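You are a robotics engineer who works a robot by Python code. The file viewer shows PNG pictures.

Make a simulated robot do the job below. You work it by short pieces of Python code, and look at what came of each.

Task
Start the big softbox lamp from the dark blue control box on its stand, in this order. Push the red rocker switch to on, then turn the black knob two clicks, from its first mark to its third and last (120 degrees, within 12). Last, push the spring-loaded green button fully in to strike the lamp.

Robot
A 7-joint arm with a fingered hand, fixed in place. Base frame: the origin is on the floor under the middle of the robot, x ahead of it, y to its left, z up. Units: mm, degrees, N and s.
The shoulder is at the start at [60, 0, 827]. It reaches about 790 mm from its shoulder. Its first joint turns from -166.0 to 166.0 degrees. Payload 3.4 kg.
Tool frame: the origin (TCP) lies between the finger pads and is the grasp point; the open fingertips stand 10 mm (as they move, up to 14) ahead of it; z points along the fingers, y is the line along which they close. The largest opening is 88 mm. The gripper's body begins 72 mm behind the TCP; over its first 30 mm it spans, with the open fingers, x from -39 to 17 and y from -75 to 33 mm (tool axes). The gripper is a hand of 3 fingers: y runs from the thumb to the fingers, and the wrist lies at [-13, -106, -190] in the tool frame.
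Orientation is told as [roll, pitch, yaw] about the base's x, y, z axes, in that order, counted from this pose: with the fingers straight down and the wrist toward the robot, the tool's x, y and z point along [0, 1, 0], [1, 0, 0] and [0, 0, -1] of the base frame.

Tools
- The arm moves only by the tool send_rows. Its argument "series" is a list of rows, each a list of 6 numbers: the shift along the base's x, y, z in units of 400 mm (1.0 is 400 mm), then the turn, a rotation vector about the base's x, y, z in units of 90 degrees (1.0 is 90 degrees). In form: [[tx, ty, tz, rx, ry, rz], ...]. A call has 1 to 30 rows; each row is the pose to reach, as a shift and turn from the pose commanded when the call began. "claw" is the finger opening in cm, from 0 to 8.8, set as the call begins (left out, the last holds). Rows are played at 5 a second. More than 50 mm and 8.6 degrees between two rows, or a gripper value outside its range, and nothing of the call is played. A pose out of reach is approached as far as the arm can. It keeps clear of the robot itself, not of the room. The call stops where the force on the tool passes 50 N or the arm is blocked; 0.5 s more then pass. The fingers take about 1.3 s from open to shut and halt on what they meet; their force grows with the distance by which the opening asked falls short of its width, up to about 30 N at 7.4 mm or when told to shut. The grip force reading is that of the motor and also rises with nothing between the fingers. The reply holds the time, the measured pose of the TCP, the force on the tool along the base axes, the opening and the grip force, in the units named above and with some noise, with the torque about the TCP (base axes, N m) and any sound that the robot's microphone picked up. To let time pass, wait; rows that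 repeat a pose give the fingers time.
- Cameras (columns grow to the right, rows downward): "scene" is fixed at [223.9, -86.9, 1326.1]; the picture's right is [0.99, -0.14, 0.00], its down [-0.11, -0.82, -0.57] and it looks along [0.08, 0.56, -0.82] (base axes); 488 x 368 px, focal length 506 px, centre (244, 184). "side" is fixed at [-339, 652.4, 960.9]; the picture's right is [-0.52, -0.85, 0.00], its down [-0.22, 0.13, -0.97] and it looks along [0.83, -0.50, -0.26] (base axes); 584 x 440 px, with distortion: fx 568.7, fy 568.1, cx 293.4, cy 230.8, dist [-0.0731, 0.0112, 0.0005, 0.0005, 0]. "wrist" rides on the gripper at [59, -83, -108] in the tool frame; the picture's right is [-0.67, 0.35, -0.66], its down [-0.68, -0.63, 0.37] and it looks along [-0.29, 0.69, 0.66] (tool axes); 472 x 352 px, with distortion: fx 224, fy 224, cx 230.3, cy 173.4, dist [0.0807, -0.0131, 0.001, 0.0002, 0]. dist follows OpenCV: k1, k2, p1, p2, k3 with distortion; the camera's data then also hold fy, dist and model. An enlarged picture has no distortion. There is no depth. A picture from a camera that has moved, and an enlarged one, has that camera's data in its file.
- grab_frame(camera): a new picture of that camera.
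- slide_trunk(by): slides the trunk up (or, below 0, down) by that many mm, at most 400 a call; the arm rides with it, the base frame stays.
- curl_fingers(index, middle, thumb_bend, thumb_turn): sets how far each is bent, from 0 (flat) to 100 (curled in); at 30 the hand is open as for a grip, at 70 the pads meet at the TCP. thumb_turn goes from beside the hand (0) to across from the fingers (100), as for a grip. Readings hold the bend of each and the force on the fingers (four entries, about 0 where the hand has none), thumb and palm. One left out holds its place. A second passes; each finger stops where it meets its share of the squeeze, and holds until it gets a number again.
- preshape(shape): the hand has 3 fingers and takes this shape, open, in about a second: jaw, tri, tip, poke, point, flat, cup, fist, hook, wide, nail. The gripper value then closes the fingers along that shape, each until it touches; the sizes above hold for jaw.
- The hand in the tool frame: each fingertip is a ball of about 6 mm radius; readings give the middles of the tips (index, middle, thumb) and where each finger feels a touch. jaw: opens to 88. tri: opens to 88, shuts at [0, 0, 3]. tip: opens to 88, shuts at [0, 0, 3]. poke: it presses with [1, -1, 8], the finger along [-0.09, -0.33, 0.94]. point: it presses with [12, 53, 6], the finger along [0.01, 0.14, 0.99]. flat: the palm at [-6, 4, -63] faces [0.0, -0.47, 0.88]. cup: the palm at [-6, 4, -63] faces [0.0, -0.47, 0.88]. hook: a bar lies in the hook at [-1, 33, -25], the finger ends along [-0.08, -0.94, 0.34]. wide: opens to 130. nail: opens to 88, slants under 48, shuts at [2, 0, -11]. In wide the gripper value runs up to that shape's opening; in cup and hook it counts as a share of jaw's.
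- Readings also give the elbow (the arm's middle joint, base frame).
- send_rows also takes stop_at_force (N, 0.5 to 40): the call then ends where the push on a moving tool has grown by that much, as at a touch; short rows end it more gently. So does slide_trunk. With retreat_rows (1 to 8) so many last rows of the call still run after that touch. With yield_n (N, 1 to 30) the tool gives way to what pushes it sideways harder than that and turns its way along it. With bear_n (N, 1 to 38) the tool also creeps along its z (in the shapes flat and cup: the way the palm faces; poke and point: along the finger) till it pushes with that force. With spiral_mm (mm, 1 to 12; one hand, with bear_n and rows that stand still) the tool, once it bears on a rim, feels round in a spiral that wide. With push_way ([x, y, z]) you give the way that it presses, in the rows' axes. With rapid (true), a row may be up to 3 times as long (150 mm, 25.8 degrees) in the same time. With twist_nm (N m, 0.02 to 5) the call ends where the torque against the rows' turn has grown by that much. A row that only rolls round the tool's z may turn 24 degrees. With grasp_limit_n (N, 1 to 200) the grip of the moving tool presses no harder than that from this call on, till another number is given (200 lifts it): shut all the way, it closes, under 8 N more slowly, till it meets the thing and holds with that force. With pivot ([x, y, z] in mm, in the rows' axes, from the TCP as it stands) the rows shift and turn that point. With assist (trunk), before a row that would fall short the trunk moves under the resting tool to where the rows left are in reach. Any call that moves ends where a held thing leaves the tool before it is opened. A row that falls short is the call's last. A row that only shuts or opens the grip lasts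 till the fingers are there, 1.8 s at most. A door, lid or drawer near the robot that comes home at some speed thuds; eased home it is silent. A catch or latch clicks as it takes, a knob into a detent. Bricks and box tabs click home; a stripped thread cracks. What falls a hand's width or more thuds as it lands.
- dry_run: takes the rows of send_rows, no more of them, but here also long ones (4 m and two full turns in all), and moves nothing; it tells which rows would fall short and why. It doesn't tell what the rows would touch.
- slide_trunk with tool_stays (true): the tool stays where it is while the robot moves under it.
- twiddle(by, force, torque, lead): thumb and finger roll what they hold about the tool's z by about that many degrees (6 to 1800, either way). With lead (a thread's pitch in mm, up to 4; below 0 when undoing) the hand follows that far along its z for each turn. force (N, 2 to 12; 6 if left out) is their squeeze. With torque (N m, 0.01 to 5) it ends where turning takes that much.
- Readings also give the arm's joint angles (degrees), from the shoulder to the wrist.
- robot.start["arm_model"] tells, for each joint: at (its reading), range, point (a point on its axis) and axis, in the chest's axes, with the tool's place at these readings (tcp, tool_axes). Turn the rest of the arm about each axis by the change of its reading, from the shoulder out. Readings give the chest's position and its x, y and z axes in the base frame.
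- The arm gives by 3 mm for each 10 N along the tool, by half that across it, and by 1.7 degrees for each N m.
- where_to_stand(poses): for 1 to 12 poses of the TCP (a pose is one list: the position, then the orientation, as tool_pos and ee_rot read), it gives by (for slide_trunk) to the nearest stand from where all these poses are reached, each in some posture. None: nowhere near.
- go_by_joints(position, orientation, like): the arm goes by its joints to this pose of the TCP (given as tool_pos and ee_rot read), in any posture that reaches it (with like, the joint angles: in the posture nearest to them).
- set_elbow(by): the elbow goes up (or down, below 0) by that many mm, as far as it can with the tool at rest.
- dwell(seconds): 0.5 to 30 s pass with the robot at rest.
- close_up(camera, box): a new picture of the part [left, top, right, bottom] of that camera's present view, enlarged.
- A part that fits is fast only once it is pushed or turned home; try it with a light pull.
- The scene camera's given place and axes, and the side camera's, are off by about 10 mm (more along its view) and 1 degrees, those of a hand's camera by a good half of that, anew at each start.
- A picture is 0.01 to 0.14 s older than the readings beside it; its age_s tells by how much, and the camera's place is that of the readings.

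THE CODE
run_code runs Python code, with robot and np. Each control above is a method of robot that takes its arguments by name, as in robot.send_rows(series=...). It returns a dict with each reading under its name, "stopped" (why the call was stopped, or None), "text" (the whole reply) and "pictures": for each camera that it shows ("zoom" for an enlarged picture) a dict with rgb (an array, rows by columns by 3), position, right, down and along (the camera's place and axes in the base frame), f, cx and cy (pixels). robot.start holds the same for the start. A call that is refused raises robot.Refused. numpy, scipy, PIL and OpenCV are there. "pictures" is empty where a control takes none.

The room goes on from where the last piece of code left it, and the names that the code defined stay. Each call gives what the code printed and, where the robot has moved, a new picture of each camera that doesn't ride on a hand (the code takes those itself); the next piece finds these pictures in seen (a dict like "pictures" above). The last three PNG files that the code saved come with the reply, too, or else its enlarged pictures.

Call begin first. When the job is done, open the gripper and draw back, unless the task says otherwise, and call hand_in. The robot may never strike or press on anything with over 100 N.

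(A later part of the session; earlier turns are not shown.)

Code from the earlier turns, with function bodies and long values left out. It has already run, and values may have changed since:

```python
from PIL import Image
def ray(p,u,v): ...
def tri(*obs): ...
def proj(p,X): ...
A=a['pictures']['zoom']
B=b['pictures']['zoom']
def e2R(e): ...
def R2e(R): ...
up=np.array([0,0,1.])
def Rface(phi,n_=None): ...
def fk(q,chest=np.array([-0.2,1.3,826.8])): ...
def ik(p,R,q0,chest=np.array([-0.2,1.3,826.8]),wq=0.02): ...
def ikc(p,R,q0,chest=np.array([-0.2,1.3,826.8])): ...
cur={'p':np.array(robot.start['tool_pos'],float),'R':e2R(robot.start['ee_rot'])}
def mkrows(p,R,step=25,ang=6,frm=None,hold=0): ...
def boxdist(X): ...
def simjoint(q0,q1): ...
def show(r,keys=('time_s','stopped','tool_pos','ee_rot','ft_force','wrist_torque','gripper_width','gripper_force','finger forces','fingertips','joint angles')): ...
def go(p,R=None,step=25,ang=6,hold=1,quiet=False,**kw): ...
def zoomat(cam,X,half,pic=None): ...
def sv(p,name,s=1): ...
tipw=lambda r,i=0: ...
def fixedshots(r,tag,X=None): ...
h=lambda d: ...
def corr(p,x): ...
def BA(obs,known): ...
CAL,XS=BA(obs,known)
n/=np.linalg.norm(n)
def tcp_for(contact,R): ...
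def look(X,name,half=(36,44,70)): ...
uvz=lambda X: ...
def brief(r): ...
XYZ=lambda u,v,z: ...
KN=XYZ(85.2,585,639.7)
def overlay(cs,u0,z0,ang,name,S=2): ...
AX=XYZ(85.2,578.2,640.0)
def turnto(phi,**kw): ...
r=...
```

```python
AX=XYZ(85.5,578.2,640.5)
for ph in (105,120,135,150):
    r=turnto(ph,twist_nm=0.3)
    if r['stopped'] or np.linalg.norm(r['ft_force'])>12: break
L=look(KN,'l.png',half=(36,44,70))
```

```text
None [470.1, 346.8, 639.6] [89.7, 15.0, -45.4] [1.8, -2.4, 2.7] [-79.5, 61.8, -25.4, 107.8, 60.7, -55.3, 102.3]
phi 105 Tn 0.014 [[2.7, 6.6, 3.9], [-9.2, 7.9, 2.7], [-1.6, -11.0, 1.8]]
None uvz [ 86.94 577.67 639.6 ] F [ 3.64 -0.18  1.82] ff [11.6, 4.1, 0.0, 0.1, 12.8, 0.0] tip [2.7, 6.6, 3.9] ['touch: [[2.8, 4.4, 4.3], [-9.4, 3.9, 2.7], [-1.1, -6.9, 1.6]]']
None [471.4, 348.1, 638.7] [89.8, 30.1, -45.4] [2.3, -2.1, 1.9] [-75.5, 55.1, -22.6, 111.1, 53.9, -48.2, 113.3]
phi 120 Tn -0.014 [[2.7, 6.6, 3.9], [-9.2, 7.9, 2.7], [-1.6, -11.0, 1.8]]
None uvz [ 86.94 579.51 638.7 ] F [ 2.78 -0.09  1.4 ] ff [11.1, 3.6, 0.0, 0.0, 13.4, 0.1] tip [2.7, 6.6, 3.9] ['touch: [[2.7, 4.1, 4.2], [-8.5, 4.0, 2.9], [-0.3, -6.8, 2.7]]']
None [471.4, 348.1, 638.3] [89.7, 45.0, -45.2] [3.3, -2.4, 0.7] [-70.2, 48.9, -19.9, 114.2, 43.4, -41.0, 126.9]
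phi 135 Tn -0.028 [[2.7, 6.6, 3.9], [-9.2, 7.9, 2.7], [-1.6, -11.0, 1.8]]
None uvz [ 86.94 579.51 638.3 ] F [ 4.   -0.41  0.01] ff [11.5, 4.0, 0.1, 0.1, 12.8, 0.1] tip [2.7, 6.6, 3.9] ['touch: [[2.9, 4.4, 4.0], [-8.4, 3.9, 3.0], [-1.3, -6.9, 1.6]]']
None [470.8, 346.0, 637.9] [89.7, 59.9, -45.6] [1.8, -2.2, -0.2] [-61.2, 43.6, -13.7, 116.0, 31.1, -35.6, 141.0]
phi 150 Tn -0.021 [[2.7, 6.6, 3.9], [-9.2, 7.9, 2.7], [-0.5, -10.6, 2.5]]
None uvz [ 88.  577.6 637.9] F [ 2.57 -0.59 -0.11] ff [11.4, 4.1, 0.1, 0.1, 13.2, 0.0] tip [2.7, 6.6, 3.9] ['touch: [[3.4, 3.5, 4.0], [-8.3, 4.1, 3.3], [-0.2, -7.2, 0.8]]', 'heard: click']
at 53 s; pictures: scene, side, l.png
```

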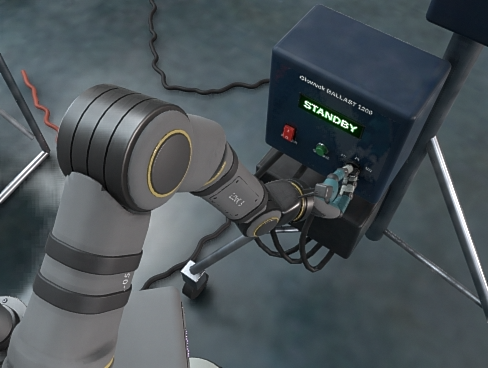

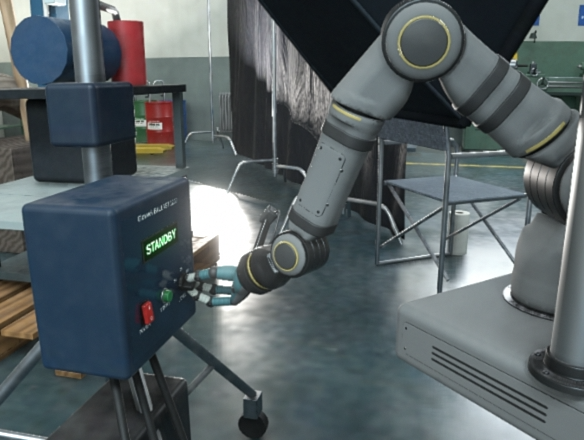

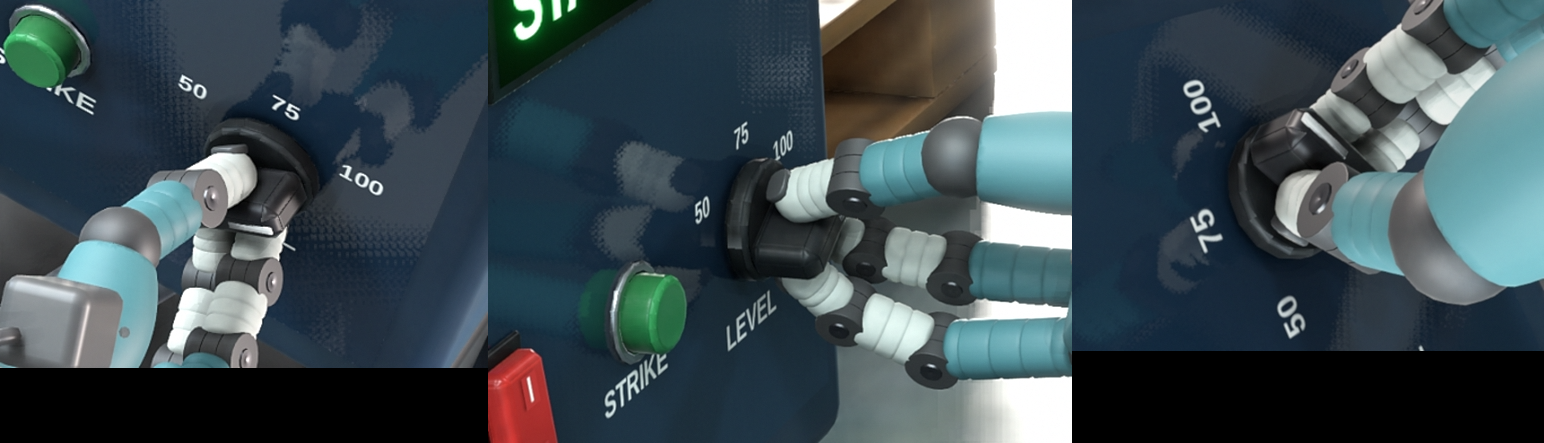

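```python
r=go(cur['p'],hold=6,claw=3.2,quiet=True);brief(r)
r=go(cur['p']-55*n,step=8,quiet=True);brief(r)
r=go(XYZ(60,510,635),Rface(90),quiet=True);brief(r)
L=look(KN,'l.png',half=(36,44,55))
cs=[corr(z,CAL[c]) for z,c in zip(L,('scene','side','wrist'))]
overlay(cs,85.3,640,60,'o.png')
```

```text
None [470.4, 348.4, 639.2] [89.9, 59.8, -45.5] [0.4, -0.2, 0.3] [-61.2, 43.6, -13.6, 116.0, 31.1, -35.6, 141.0]
None uvz [ 86.02 579.02 639.2 ] F [ 0.66 -0.28 -0.22] ff [0.1, 0.0, 0.0, 0.0, 0.1, 0.0] tip [4.9, 22.0, 3.1] []
None [429.9, 308.9, 637.7] [89.9, 59.8, -45.2] [0.7, 0.4, 0.7] [-62.3, 38.5, -13.1, 128.9, 28.2, -43.1, 145.1]
None uvz [ 85.34 522.45 637.7 ] F [0.21 0.78 0.7 ] ff [0.0, 0.0, 0.0, 0.0, 0.0, 0.1] tip [4.9, 22.0, 3.1] []
None [403.5, 318.4, 634.6] [89.9, 0.3, -44.8] [0.5, 0.6, 0.0] [-85.0, 64.1, -20.1, 117.0, 66.9, -73.0, 96.8]
None uvz [ 59.96 510.49 634.6 ] F [-0.07  0.78  0.  ] ff [0.1, 0.0, 0.0, 0.0, 0.0, 0.0] tip [4.9, 22.0, 3.1] []
at 60 s; pictures: scene, side, l.png, o.png
```

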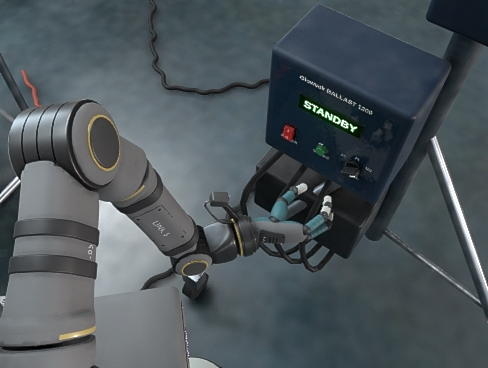

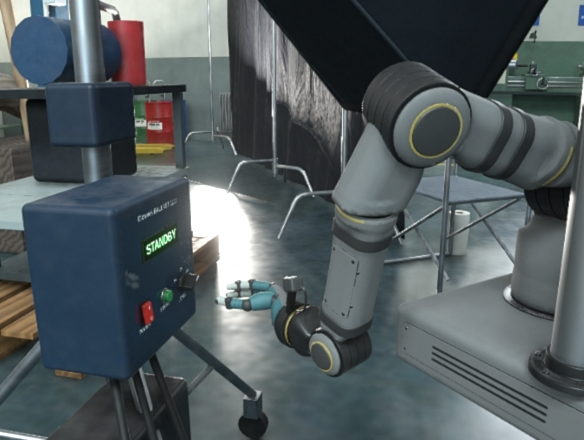

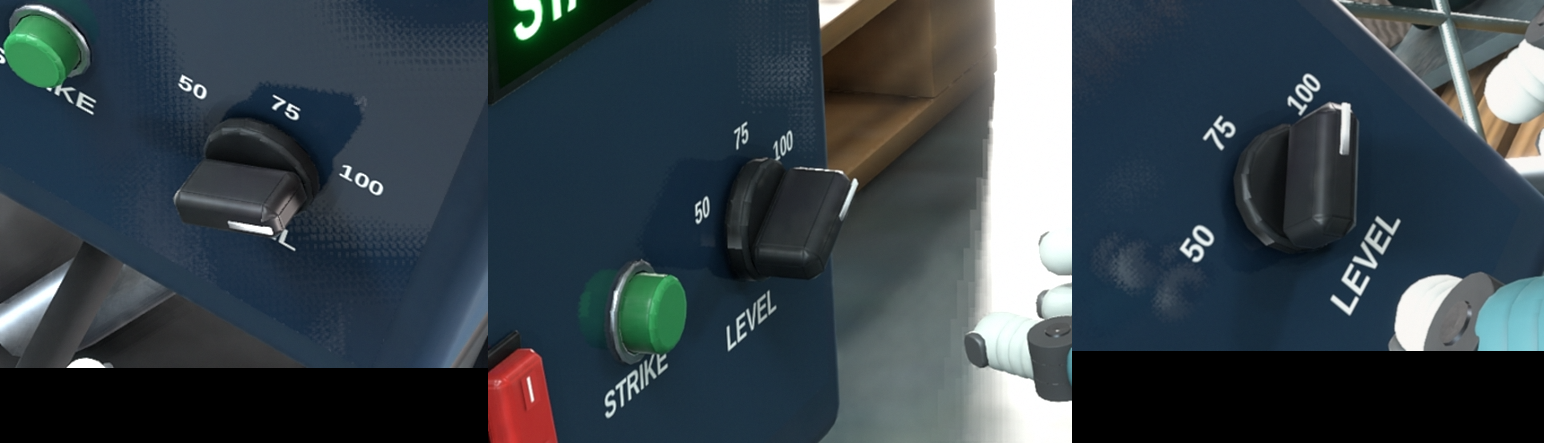

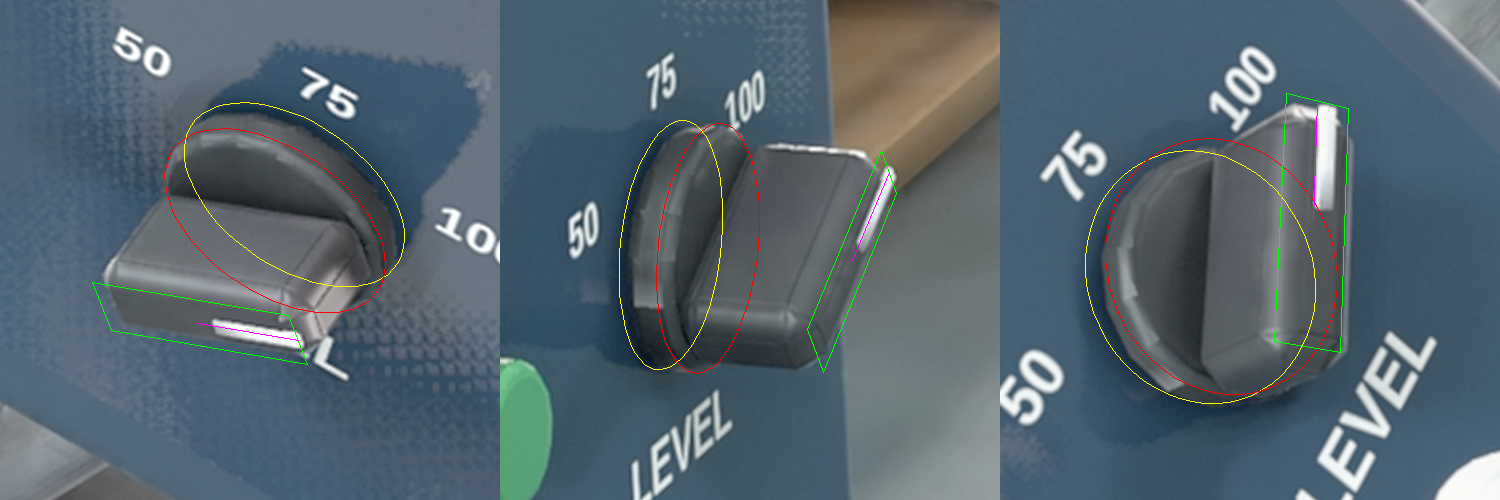

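```python
r=robot.preshape(shape='poke')
R120=Rface(120)
r=go(XYZ(24,530,640),R120,hold=4,quiet=True,grasp_limit_n=200);brief(r)
tipoff=np.array(r['fingertips'][0]);print(r['fingertips'],r['bend'])
BT=XYZ(23.8,586.5,640.0)
r=go(tcp_for(BT,R120)-10*n,R120,step=8,hold=3,quiet=True,stop_at_force=3);brief(r)
print('tip',uvz(tipw(r)))
L=look(BT,'l.png')
```

```text
None [392.3, 358.2, 639.6] [90.1, 29.7, -45.2] [-0.3, -0.5, 0.3] [-81.1, 50.6, -14.6, 118.3, 63.7, -57.2, 108.8]
None uvz [ 23.89 530.69 639.6 ] F [-0.24 -0.24 -0.07] ff [0.0, 0.0, 0.0, 0.0, 0.1, 0.1] tip [2.0, -0.1, 1.9] []
[[2.0, -0.1, 1.9], [-8.0, -3.0, -39.9], [4.9, -2.4, -33.6]] [71.0, 93.0, 100.0, 100.0]
None [419.5, 385.9, 637.8] [90.0, 29.6, -45.2] [-0.4, 0.1, 0.4] [-78.4, 54.1, -14.9, 109.4, 64.6, -53.8, 103.9]
None uvz [ 23.52 569.51 637.8 ] F [-0.13  0.36 -0.14] ff [0.1, 0.1, 0.0, 0.1, 0.0, 0.0] tip [2.0, -0.1, 1.9] []
tip [ 24.42 571.41 639.59]
at 66 s; pictures: scene, side, l.png
```

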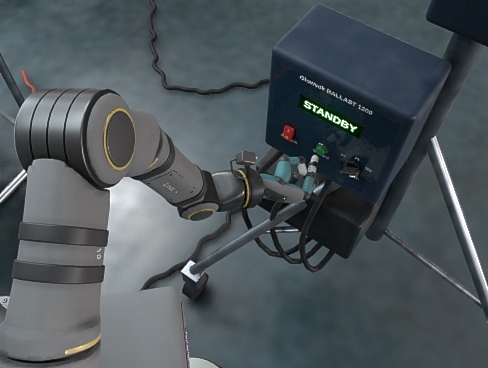

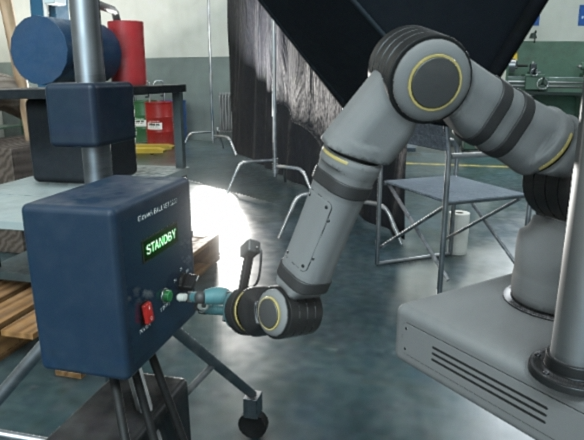

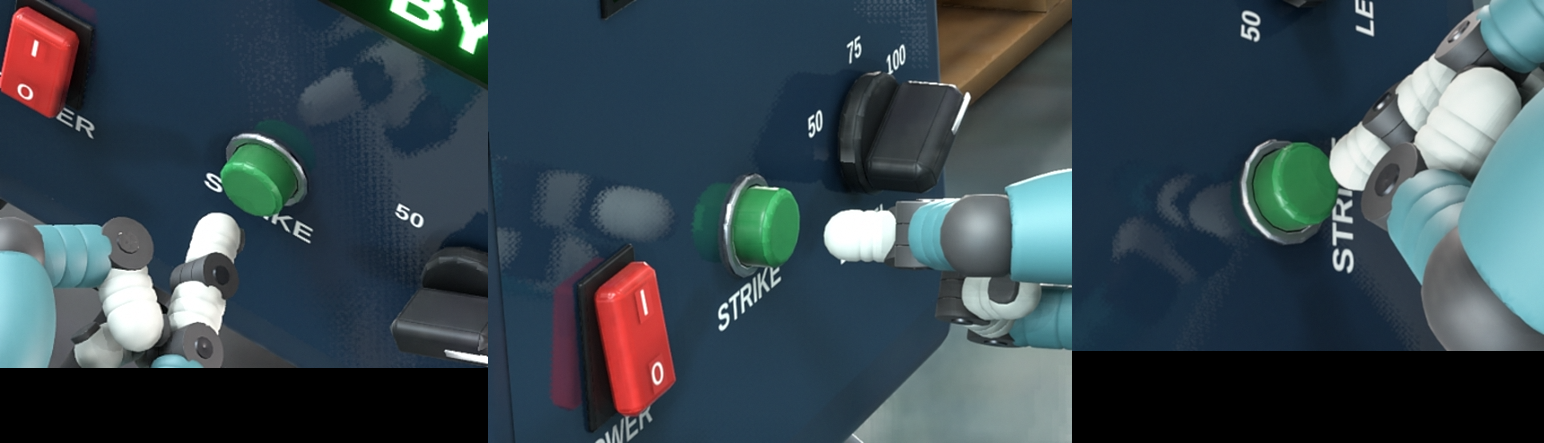

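```python
r=go(cur['p']+9*n+0.4*up,step=2,hold=3,quiet=True,stop_at_force=3);brief(r)
for i in range(8):
    r=go(cur['p']+1.3*n,step=1.3,hold=2,quiet=True);brief(r)
    F=-np.array(r.get('mean force',r['ft_force']))@n
    print('   cmd v',round(cur['p']@n,1),'tip',uvz(tipw(r)),'F',round(F,1))
    if F>9 or r['stopped']: break
L=look(BT,'l.png')
```

```text
None [423.6, 391.9, 638.6] [90.1, 29.6, -45.2] [0.4, 0.3, 0.0] [-77.7, 54.7, -15.0, 107.4, 64.8, -53.0, 102.7]
None uvz [ 22.17 576.66 638.6 ] F [-0.25 -0.06 -0.55] ff [0.1, 0.0, 0.0, 0.1, 0.1, 0.1] tip [2.0, -0.1, 1.9] []
None [425.3, 392.7, 639.4] [90.1, 29.6, -45.2] [-1.0, -1.3, 0.2] [-77.7, 54.7, -15.0, 107.1, 65.0, -52.9, 102.4]
None uvz [ 22.8  578.42 639.4 ] F [ 0.16 -0.86  0.22] ff [0.9, 0.1, 0.1, 0.1, 0.0, 0.1] tip [2.0, -0.1, 1.9] ['touch: [[4.3, 2.8, 8.9], -, -]']
   cmd v 578.9 tip [ 23.71 580.32 641.19] F 0.9
None [427.8, 393.9, 637.8] [90.1, 29.6, -45.2] [-2.1, -0.4, 0.9] [-77.5, 55.0, -15.0, 106.6, 65.0, -52.7, 102.2]
None uvz [ 23.72 581.04 637.8 ] F [ 0.39 -1.72 -0.4 ] ff [1.8, 0.0, 0.0, 0.0, 0.0, 0.1] tip [2.6, -0.3, 3.1] ['touch: [[3.9, 3.0, 9.4], -, -]', 'heard: click']
   cmd v 580.2 tip [ 24.76 584.13 640.21] F 1.7
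None [427.0, 393.9, 638.0] [90.1, 29.6, -45.2] [-2.8, -1.2, 0.4] [-77.5, 54.9, -14.9, 106.4, 65.2, -52.7, 101.9]
None uvz [ 23.16 580.47 638.  ] F [-0.15 -2.11  0.16] ff [2.4, 0.0, 0.0, 0.0, 0.0, 0.1] tip [1.4, 1.1, 3.3] ['touch: [[4.1, 4.3, 9.4], -, -]']
   cmd v 581.5 tip [ 24.82 583.77 638.68] F 2.1
None [427.0, 396.4, 637.0] [90.1, 29.6, -45.2] [-0.5, -3.0, 0.2] [-77.5, 55.2, -14.9, 106.2, 65.3, -52.7, 101.8]
None uvz [ 21.39 582.24 637.  ] F [ 0.13 -3.31  0.78] ff [3.1, 0.1, 0.0, 0.0, 0.1, 0.1] tip [1.4, 1.1, 3.3] ['touch: [[3.8, 3.6, 8.9], -, -]']
   cmd v 582.8 tip [ 23.05 585.53 637.68] F 3.3
None [429.3, 397.4, 636.8] [90.0, 29.6, -45.2] [-2.4, -2.4, -0.7] [-77.3, 55.2, -14.9, 105.9, 65.2, -52.5, 101.7]
None uvz [ 22.31 584.57 636.8 ] F [-0.15 -4.16 -0.87] ff [2.6, 0.0, 0.1, 0.0, 0.1, 0.0] tip [1.6, -2.1, 2.3] ['touch: [[4.7, 0.3, 8.4], -, -]']
   cmd v 584.1 tip [ 21.28 586.88 639.23] F 4.2
None [428.8, 397.6, 637.3] [90.1, 29.6, -45.2] [-3.5, -4.2, 0.5] [-77.3, 55.2, -14.9, 105.9, 65.4, -52.6, 101.6]
None uvz [ 21.81 584.36 637.3 ] F [-0.33 -5.15  0.58] ff [4.8, 0.0, 0.0, 0.0, 0.1, 0.0] tip [1.6, -2.1, 2.3] ['touch: [[3.9, 2.6, 8.9], -, -]']
   cmd v 585.4 tip [ 20.79 586.66 639.73] F 5.2
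None [426.5, 397.3, 637.3] [90.1, 29.6, -45.2] [-6.8, -5.5, 1.4] [-78.1, 55.5, -15.7, 105.9, 65.6, -52.1, 102.0]
None uvz [ 20.4  582.52 637.3 ] F [ 0.   -8.74  0.47] ff [9.1, 0.0, 0.0, 0.0, 0.0, 0.0] tip [1.6, -0.6, 2.2] ['touch: [[3.9, 1.9, 8.7], -, -]']
   cmd v 586.7 tip [ 20.68 584.72 638.99] F 8.7
None [426.4, 397.4, 637.4] [90.1, 29.6, -45.4] [-8.9, -8.2, 1.4] [-78.2, 55.6, -15.8, 105.7, 66.0, -52.0, 101.8]
None uvz [ 20.26 582.52 637.4 ] F [  0.66 -12.74   1.1 ] ff [13.0, 0.0, 0.1, 0.0, 0.0, 0.0] tip [2.3, 0.0, 1.1] ['touch: [[4.3, 2.4, 8.4], -, -]']
   cmd v 588.0 tip [ 21.4  583.61 639.4 ] F 12.7
at 77 s; pictures: scene, side, l.png
```

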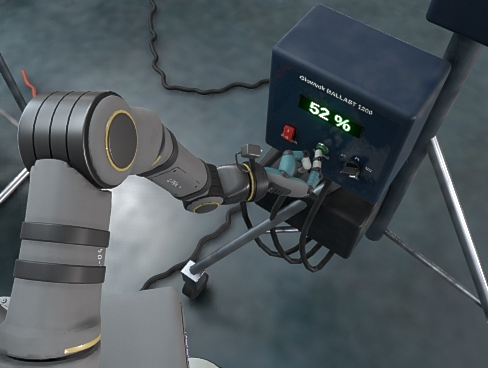

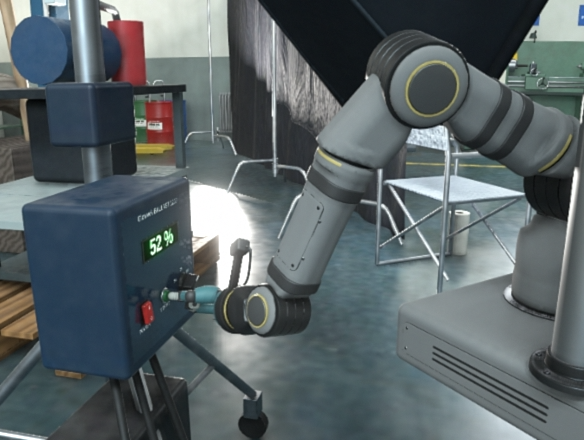

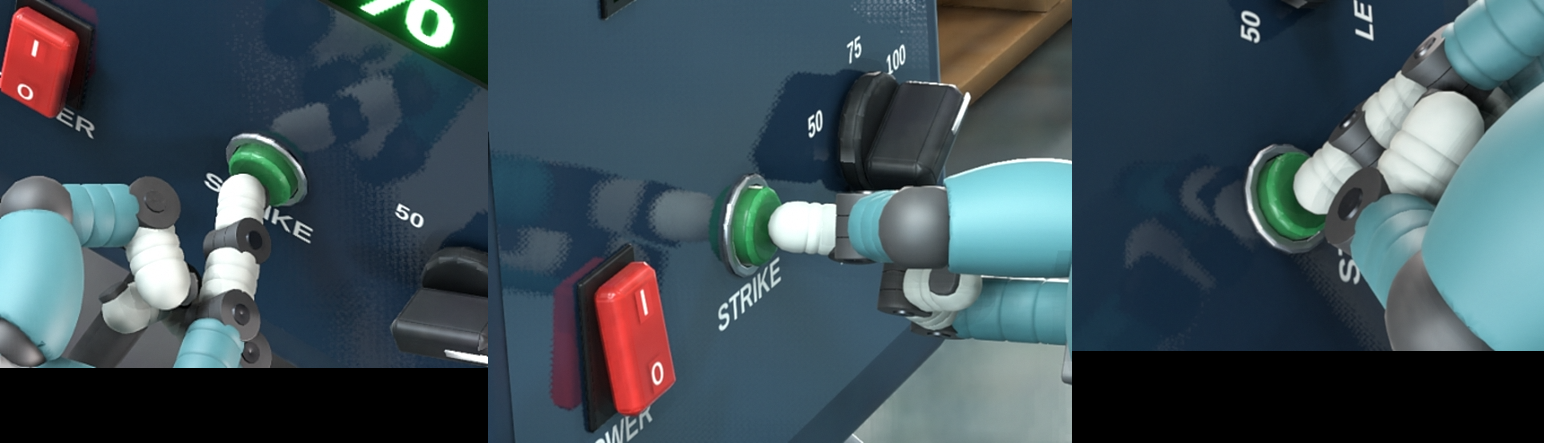

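```python
r=go(cur['p']-40*n,step=6,quiet=True);brief(r)
r=go(XYZ(10,460,660),Rface(100),quiet=True);brief(r)
r=robot.preshape(shape='jaw')
r=go(cur['p'],hold=5,claw=8.8,quiet=True)
r=robot.dwell(seconds=8);print(r['text'])
a3=robot.close_up(camera='scene',box=[265,100,385,190])['pictures']['zoom']
b3=robot.close_up(camera='side',box=[115,250,215,340])['pictures']['zoom']
im=Image.new('RGB',(488+584,368+443))
im.paste(Image.fromarray(A['rgb']),(0,0));im.paste(Image.fromarray(a3['rgb']),(0,443));im.paste(Image.fromarray(B['rgb']),(488,0));im.paste(Image.fromarray(b3['rgb']),(488,400));im.save('cmp.png')
z=robot.grab_frame(camera='wrist')['pictures']['wrist'];sv(z,'w.png',2)
```

```text
None [404.0, 371.1, 637.9] [90.1, 29.7, -45.1] [0.5, -1.0, -0.2] [-80.0, 52.5, -14.8, 114.1, 64.2, -55.6, 106.7]
None uvz [ 23.03 548.09 637.9 ] F [ 1.06 -0.35 -0.2 ] ff [0.0, 0.0, 0.1, 0.0, 0.0, 0.0] tip [2.2, 1.2, 3.1] []
None [332.3, 318.2, 659.9] [90.2, 10.1, -44.9] [-0.5, 0.0, 0.1] [-91.8, 51.0, -13.7, 128.4, 74.4, -73.4, 99.7]
None uvz [  9.77 459.98 659.9 ] F [-0.35 -0.35  0.1 ] ff [0.0, 0.0, 0.1, 0.1, 0.1, 0.1] tip [2.2, 1.2, 3.1] []
None [332.0, 318.7, 660.2] [90.2, 10.1, -44.9] [0.2, -0.5, -0.5] [-91.9, 50.9, -13.7, 128.4, 74.5, -73.4, 99.7]
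time_s: 90.7
tool_pos: [332.0, 318.7, 660.2]
ee_rot: [90.2, 10.1, -44.9]
ft_force: [-0.4, 0.0, 0.8]
mean force: [0.04, 0.0, 0.04]
wrist_torque: [0.0, 0.0, -0.02]
gripper_width: 87.1
gripper_force: 0.1
shape: jaw
bend: [33.0, 30.0, 33.0, 98.0]
finger forces: [0.0, 0.1, 0.1, 0.1, 0.0, 0.0]
fingertips: [[5.3, 46.3, 3.1], [-9.0, 50.4, 3.4], [0.0, -50.4, 1.2]]
joint angles: [-91.9, 50.9, -13.7, 128.4, 74.5, -73.4, 99.7]
elbow: [61.1, 224.6, 971.1]
trunk travel left (down, up): [-306.0, 284.0]
chest position: [-2.3, 1.5, 832.7]
chest axes: [[1.0, 0.0, 0.0008], [0.0, 1.0, -0.0013], [-0.0008, 0.0013, 1.0]]
at 91 s; pictures: scene, side, cmp.png, w.png
```

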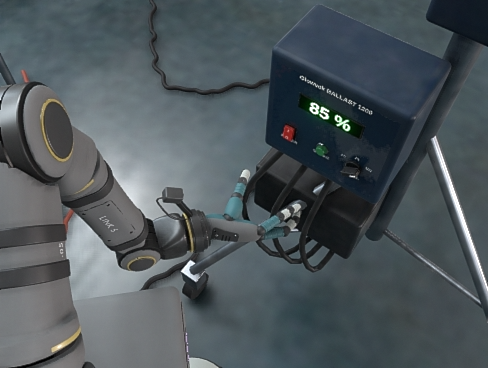

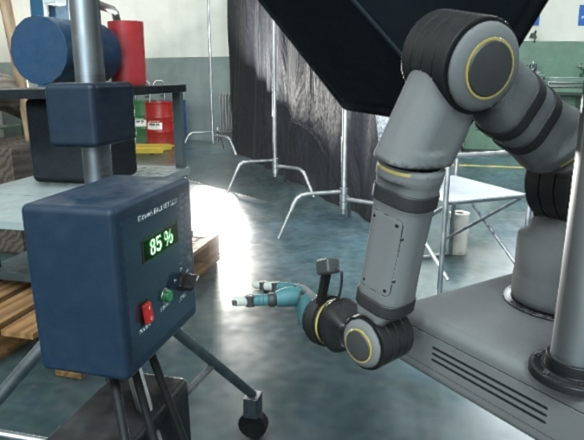

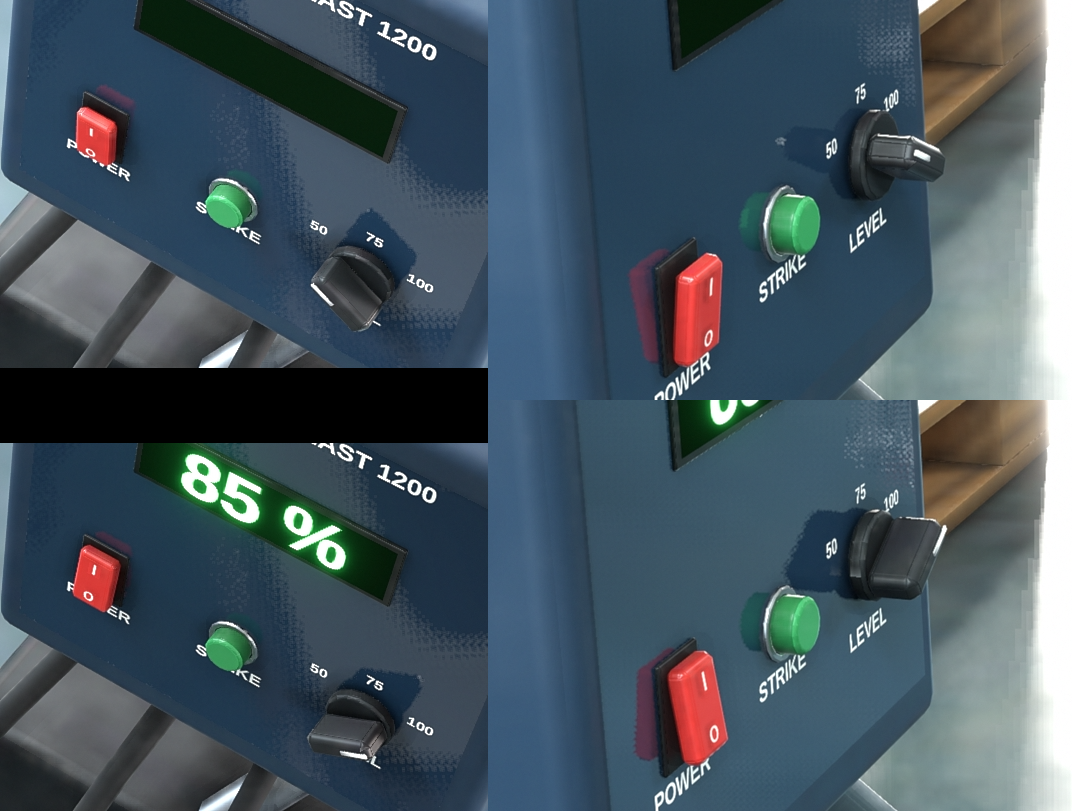

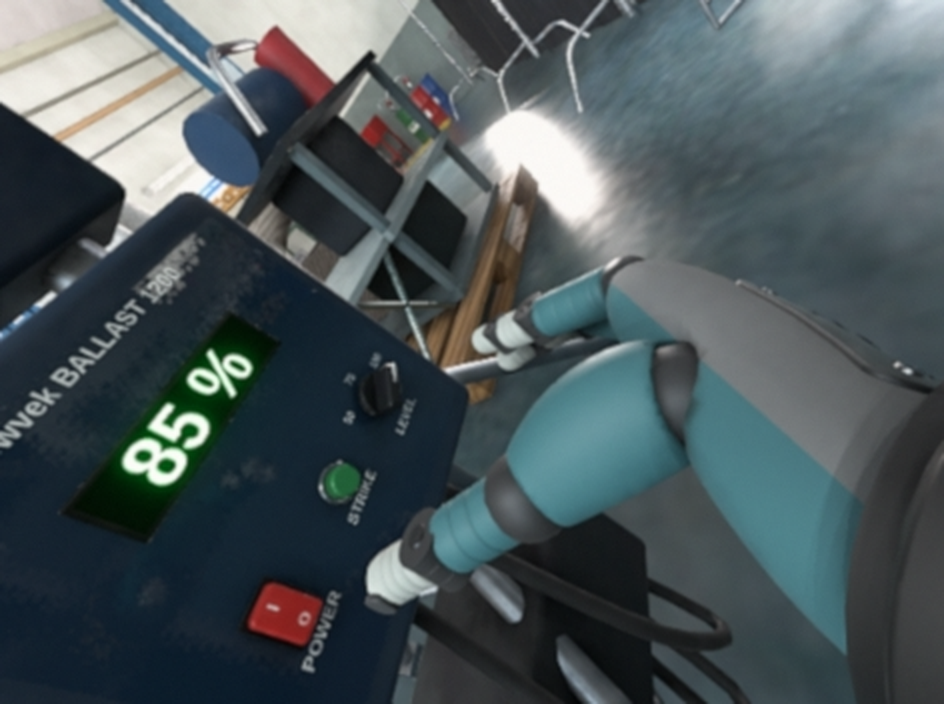

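```python
r=go(XYZ(10,430,670),quiet=True)
r=robot.dwell(seconds=30);print(r['time_s'],r['tool_pos'],r['ft_force'])
z=robot.close_up(camera='scene',box=[265,80,385,190])['pictures']['zoom'];sv(z,'end.png')
```

```text
None [310.9, 297.3, 669.4] [90.2, 10.1, -44.9] [0.5, 0.2, -0.2] [-93.8, 47.7, -11.9, 134.5, 76.5, -75.8, 101.8]
121.8 [310.4, 297.2, 668.9] [0.8, -0.1, -0.5]
at 122 s; pictures: scene, side, end.png
```

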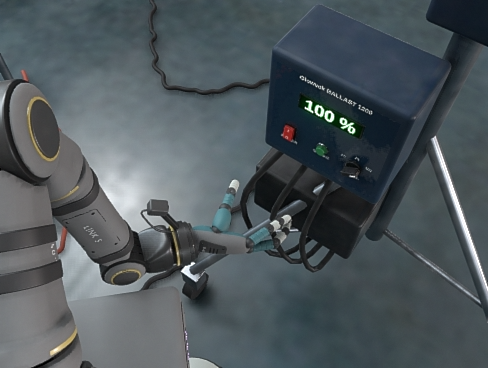

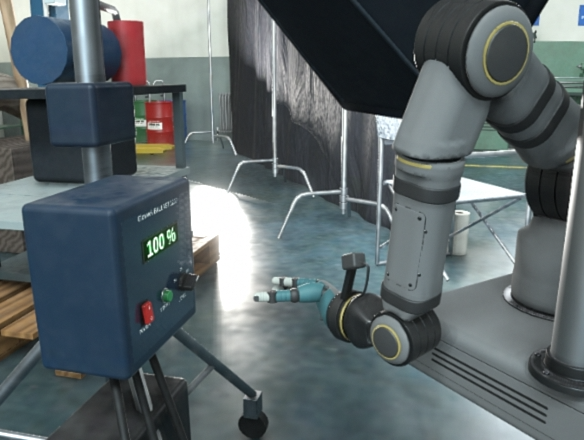

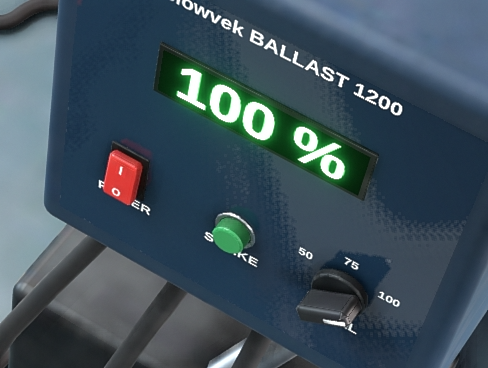

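Request:
hand_in()

```text
Handed in.
```

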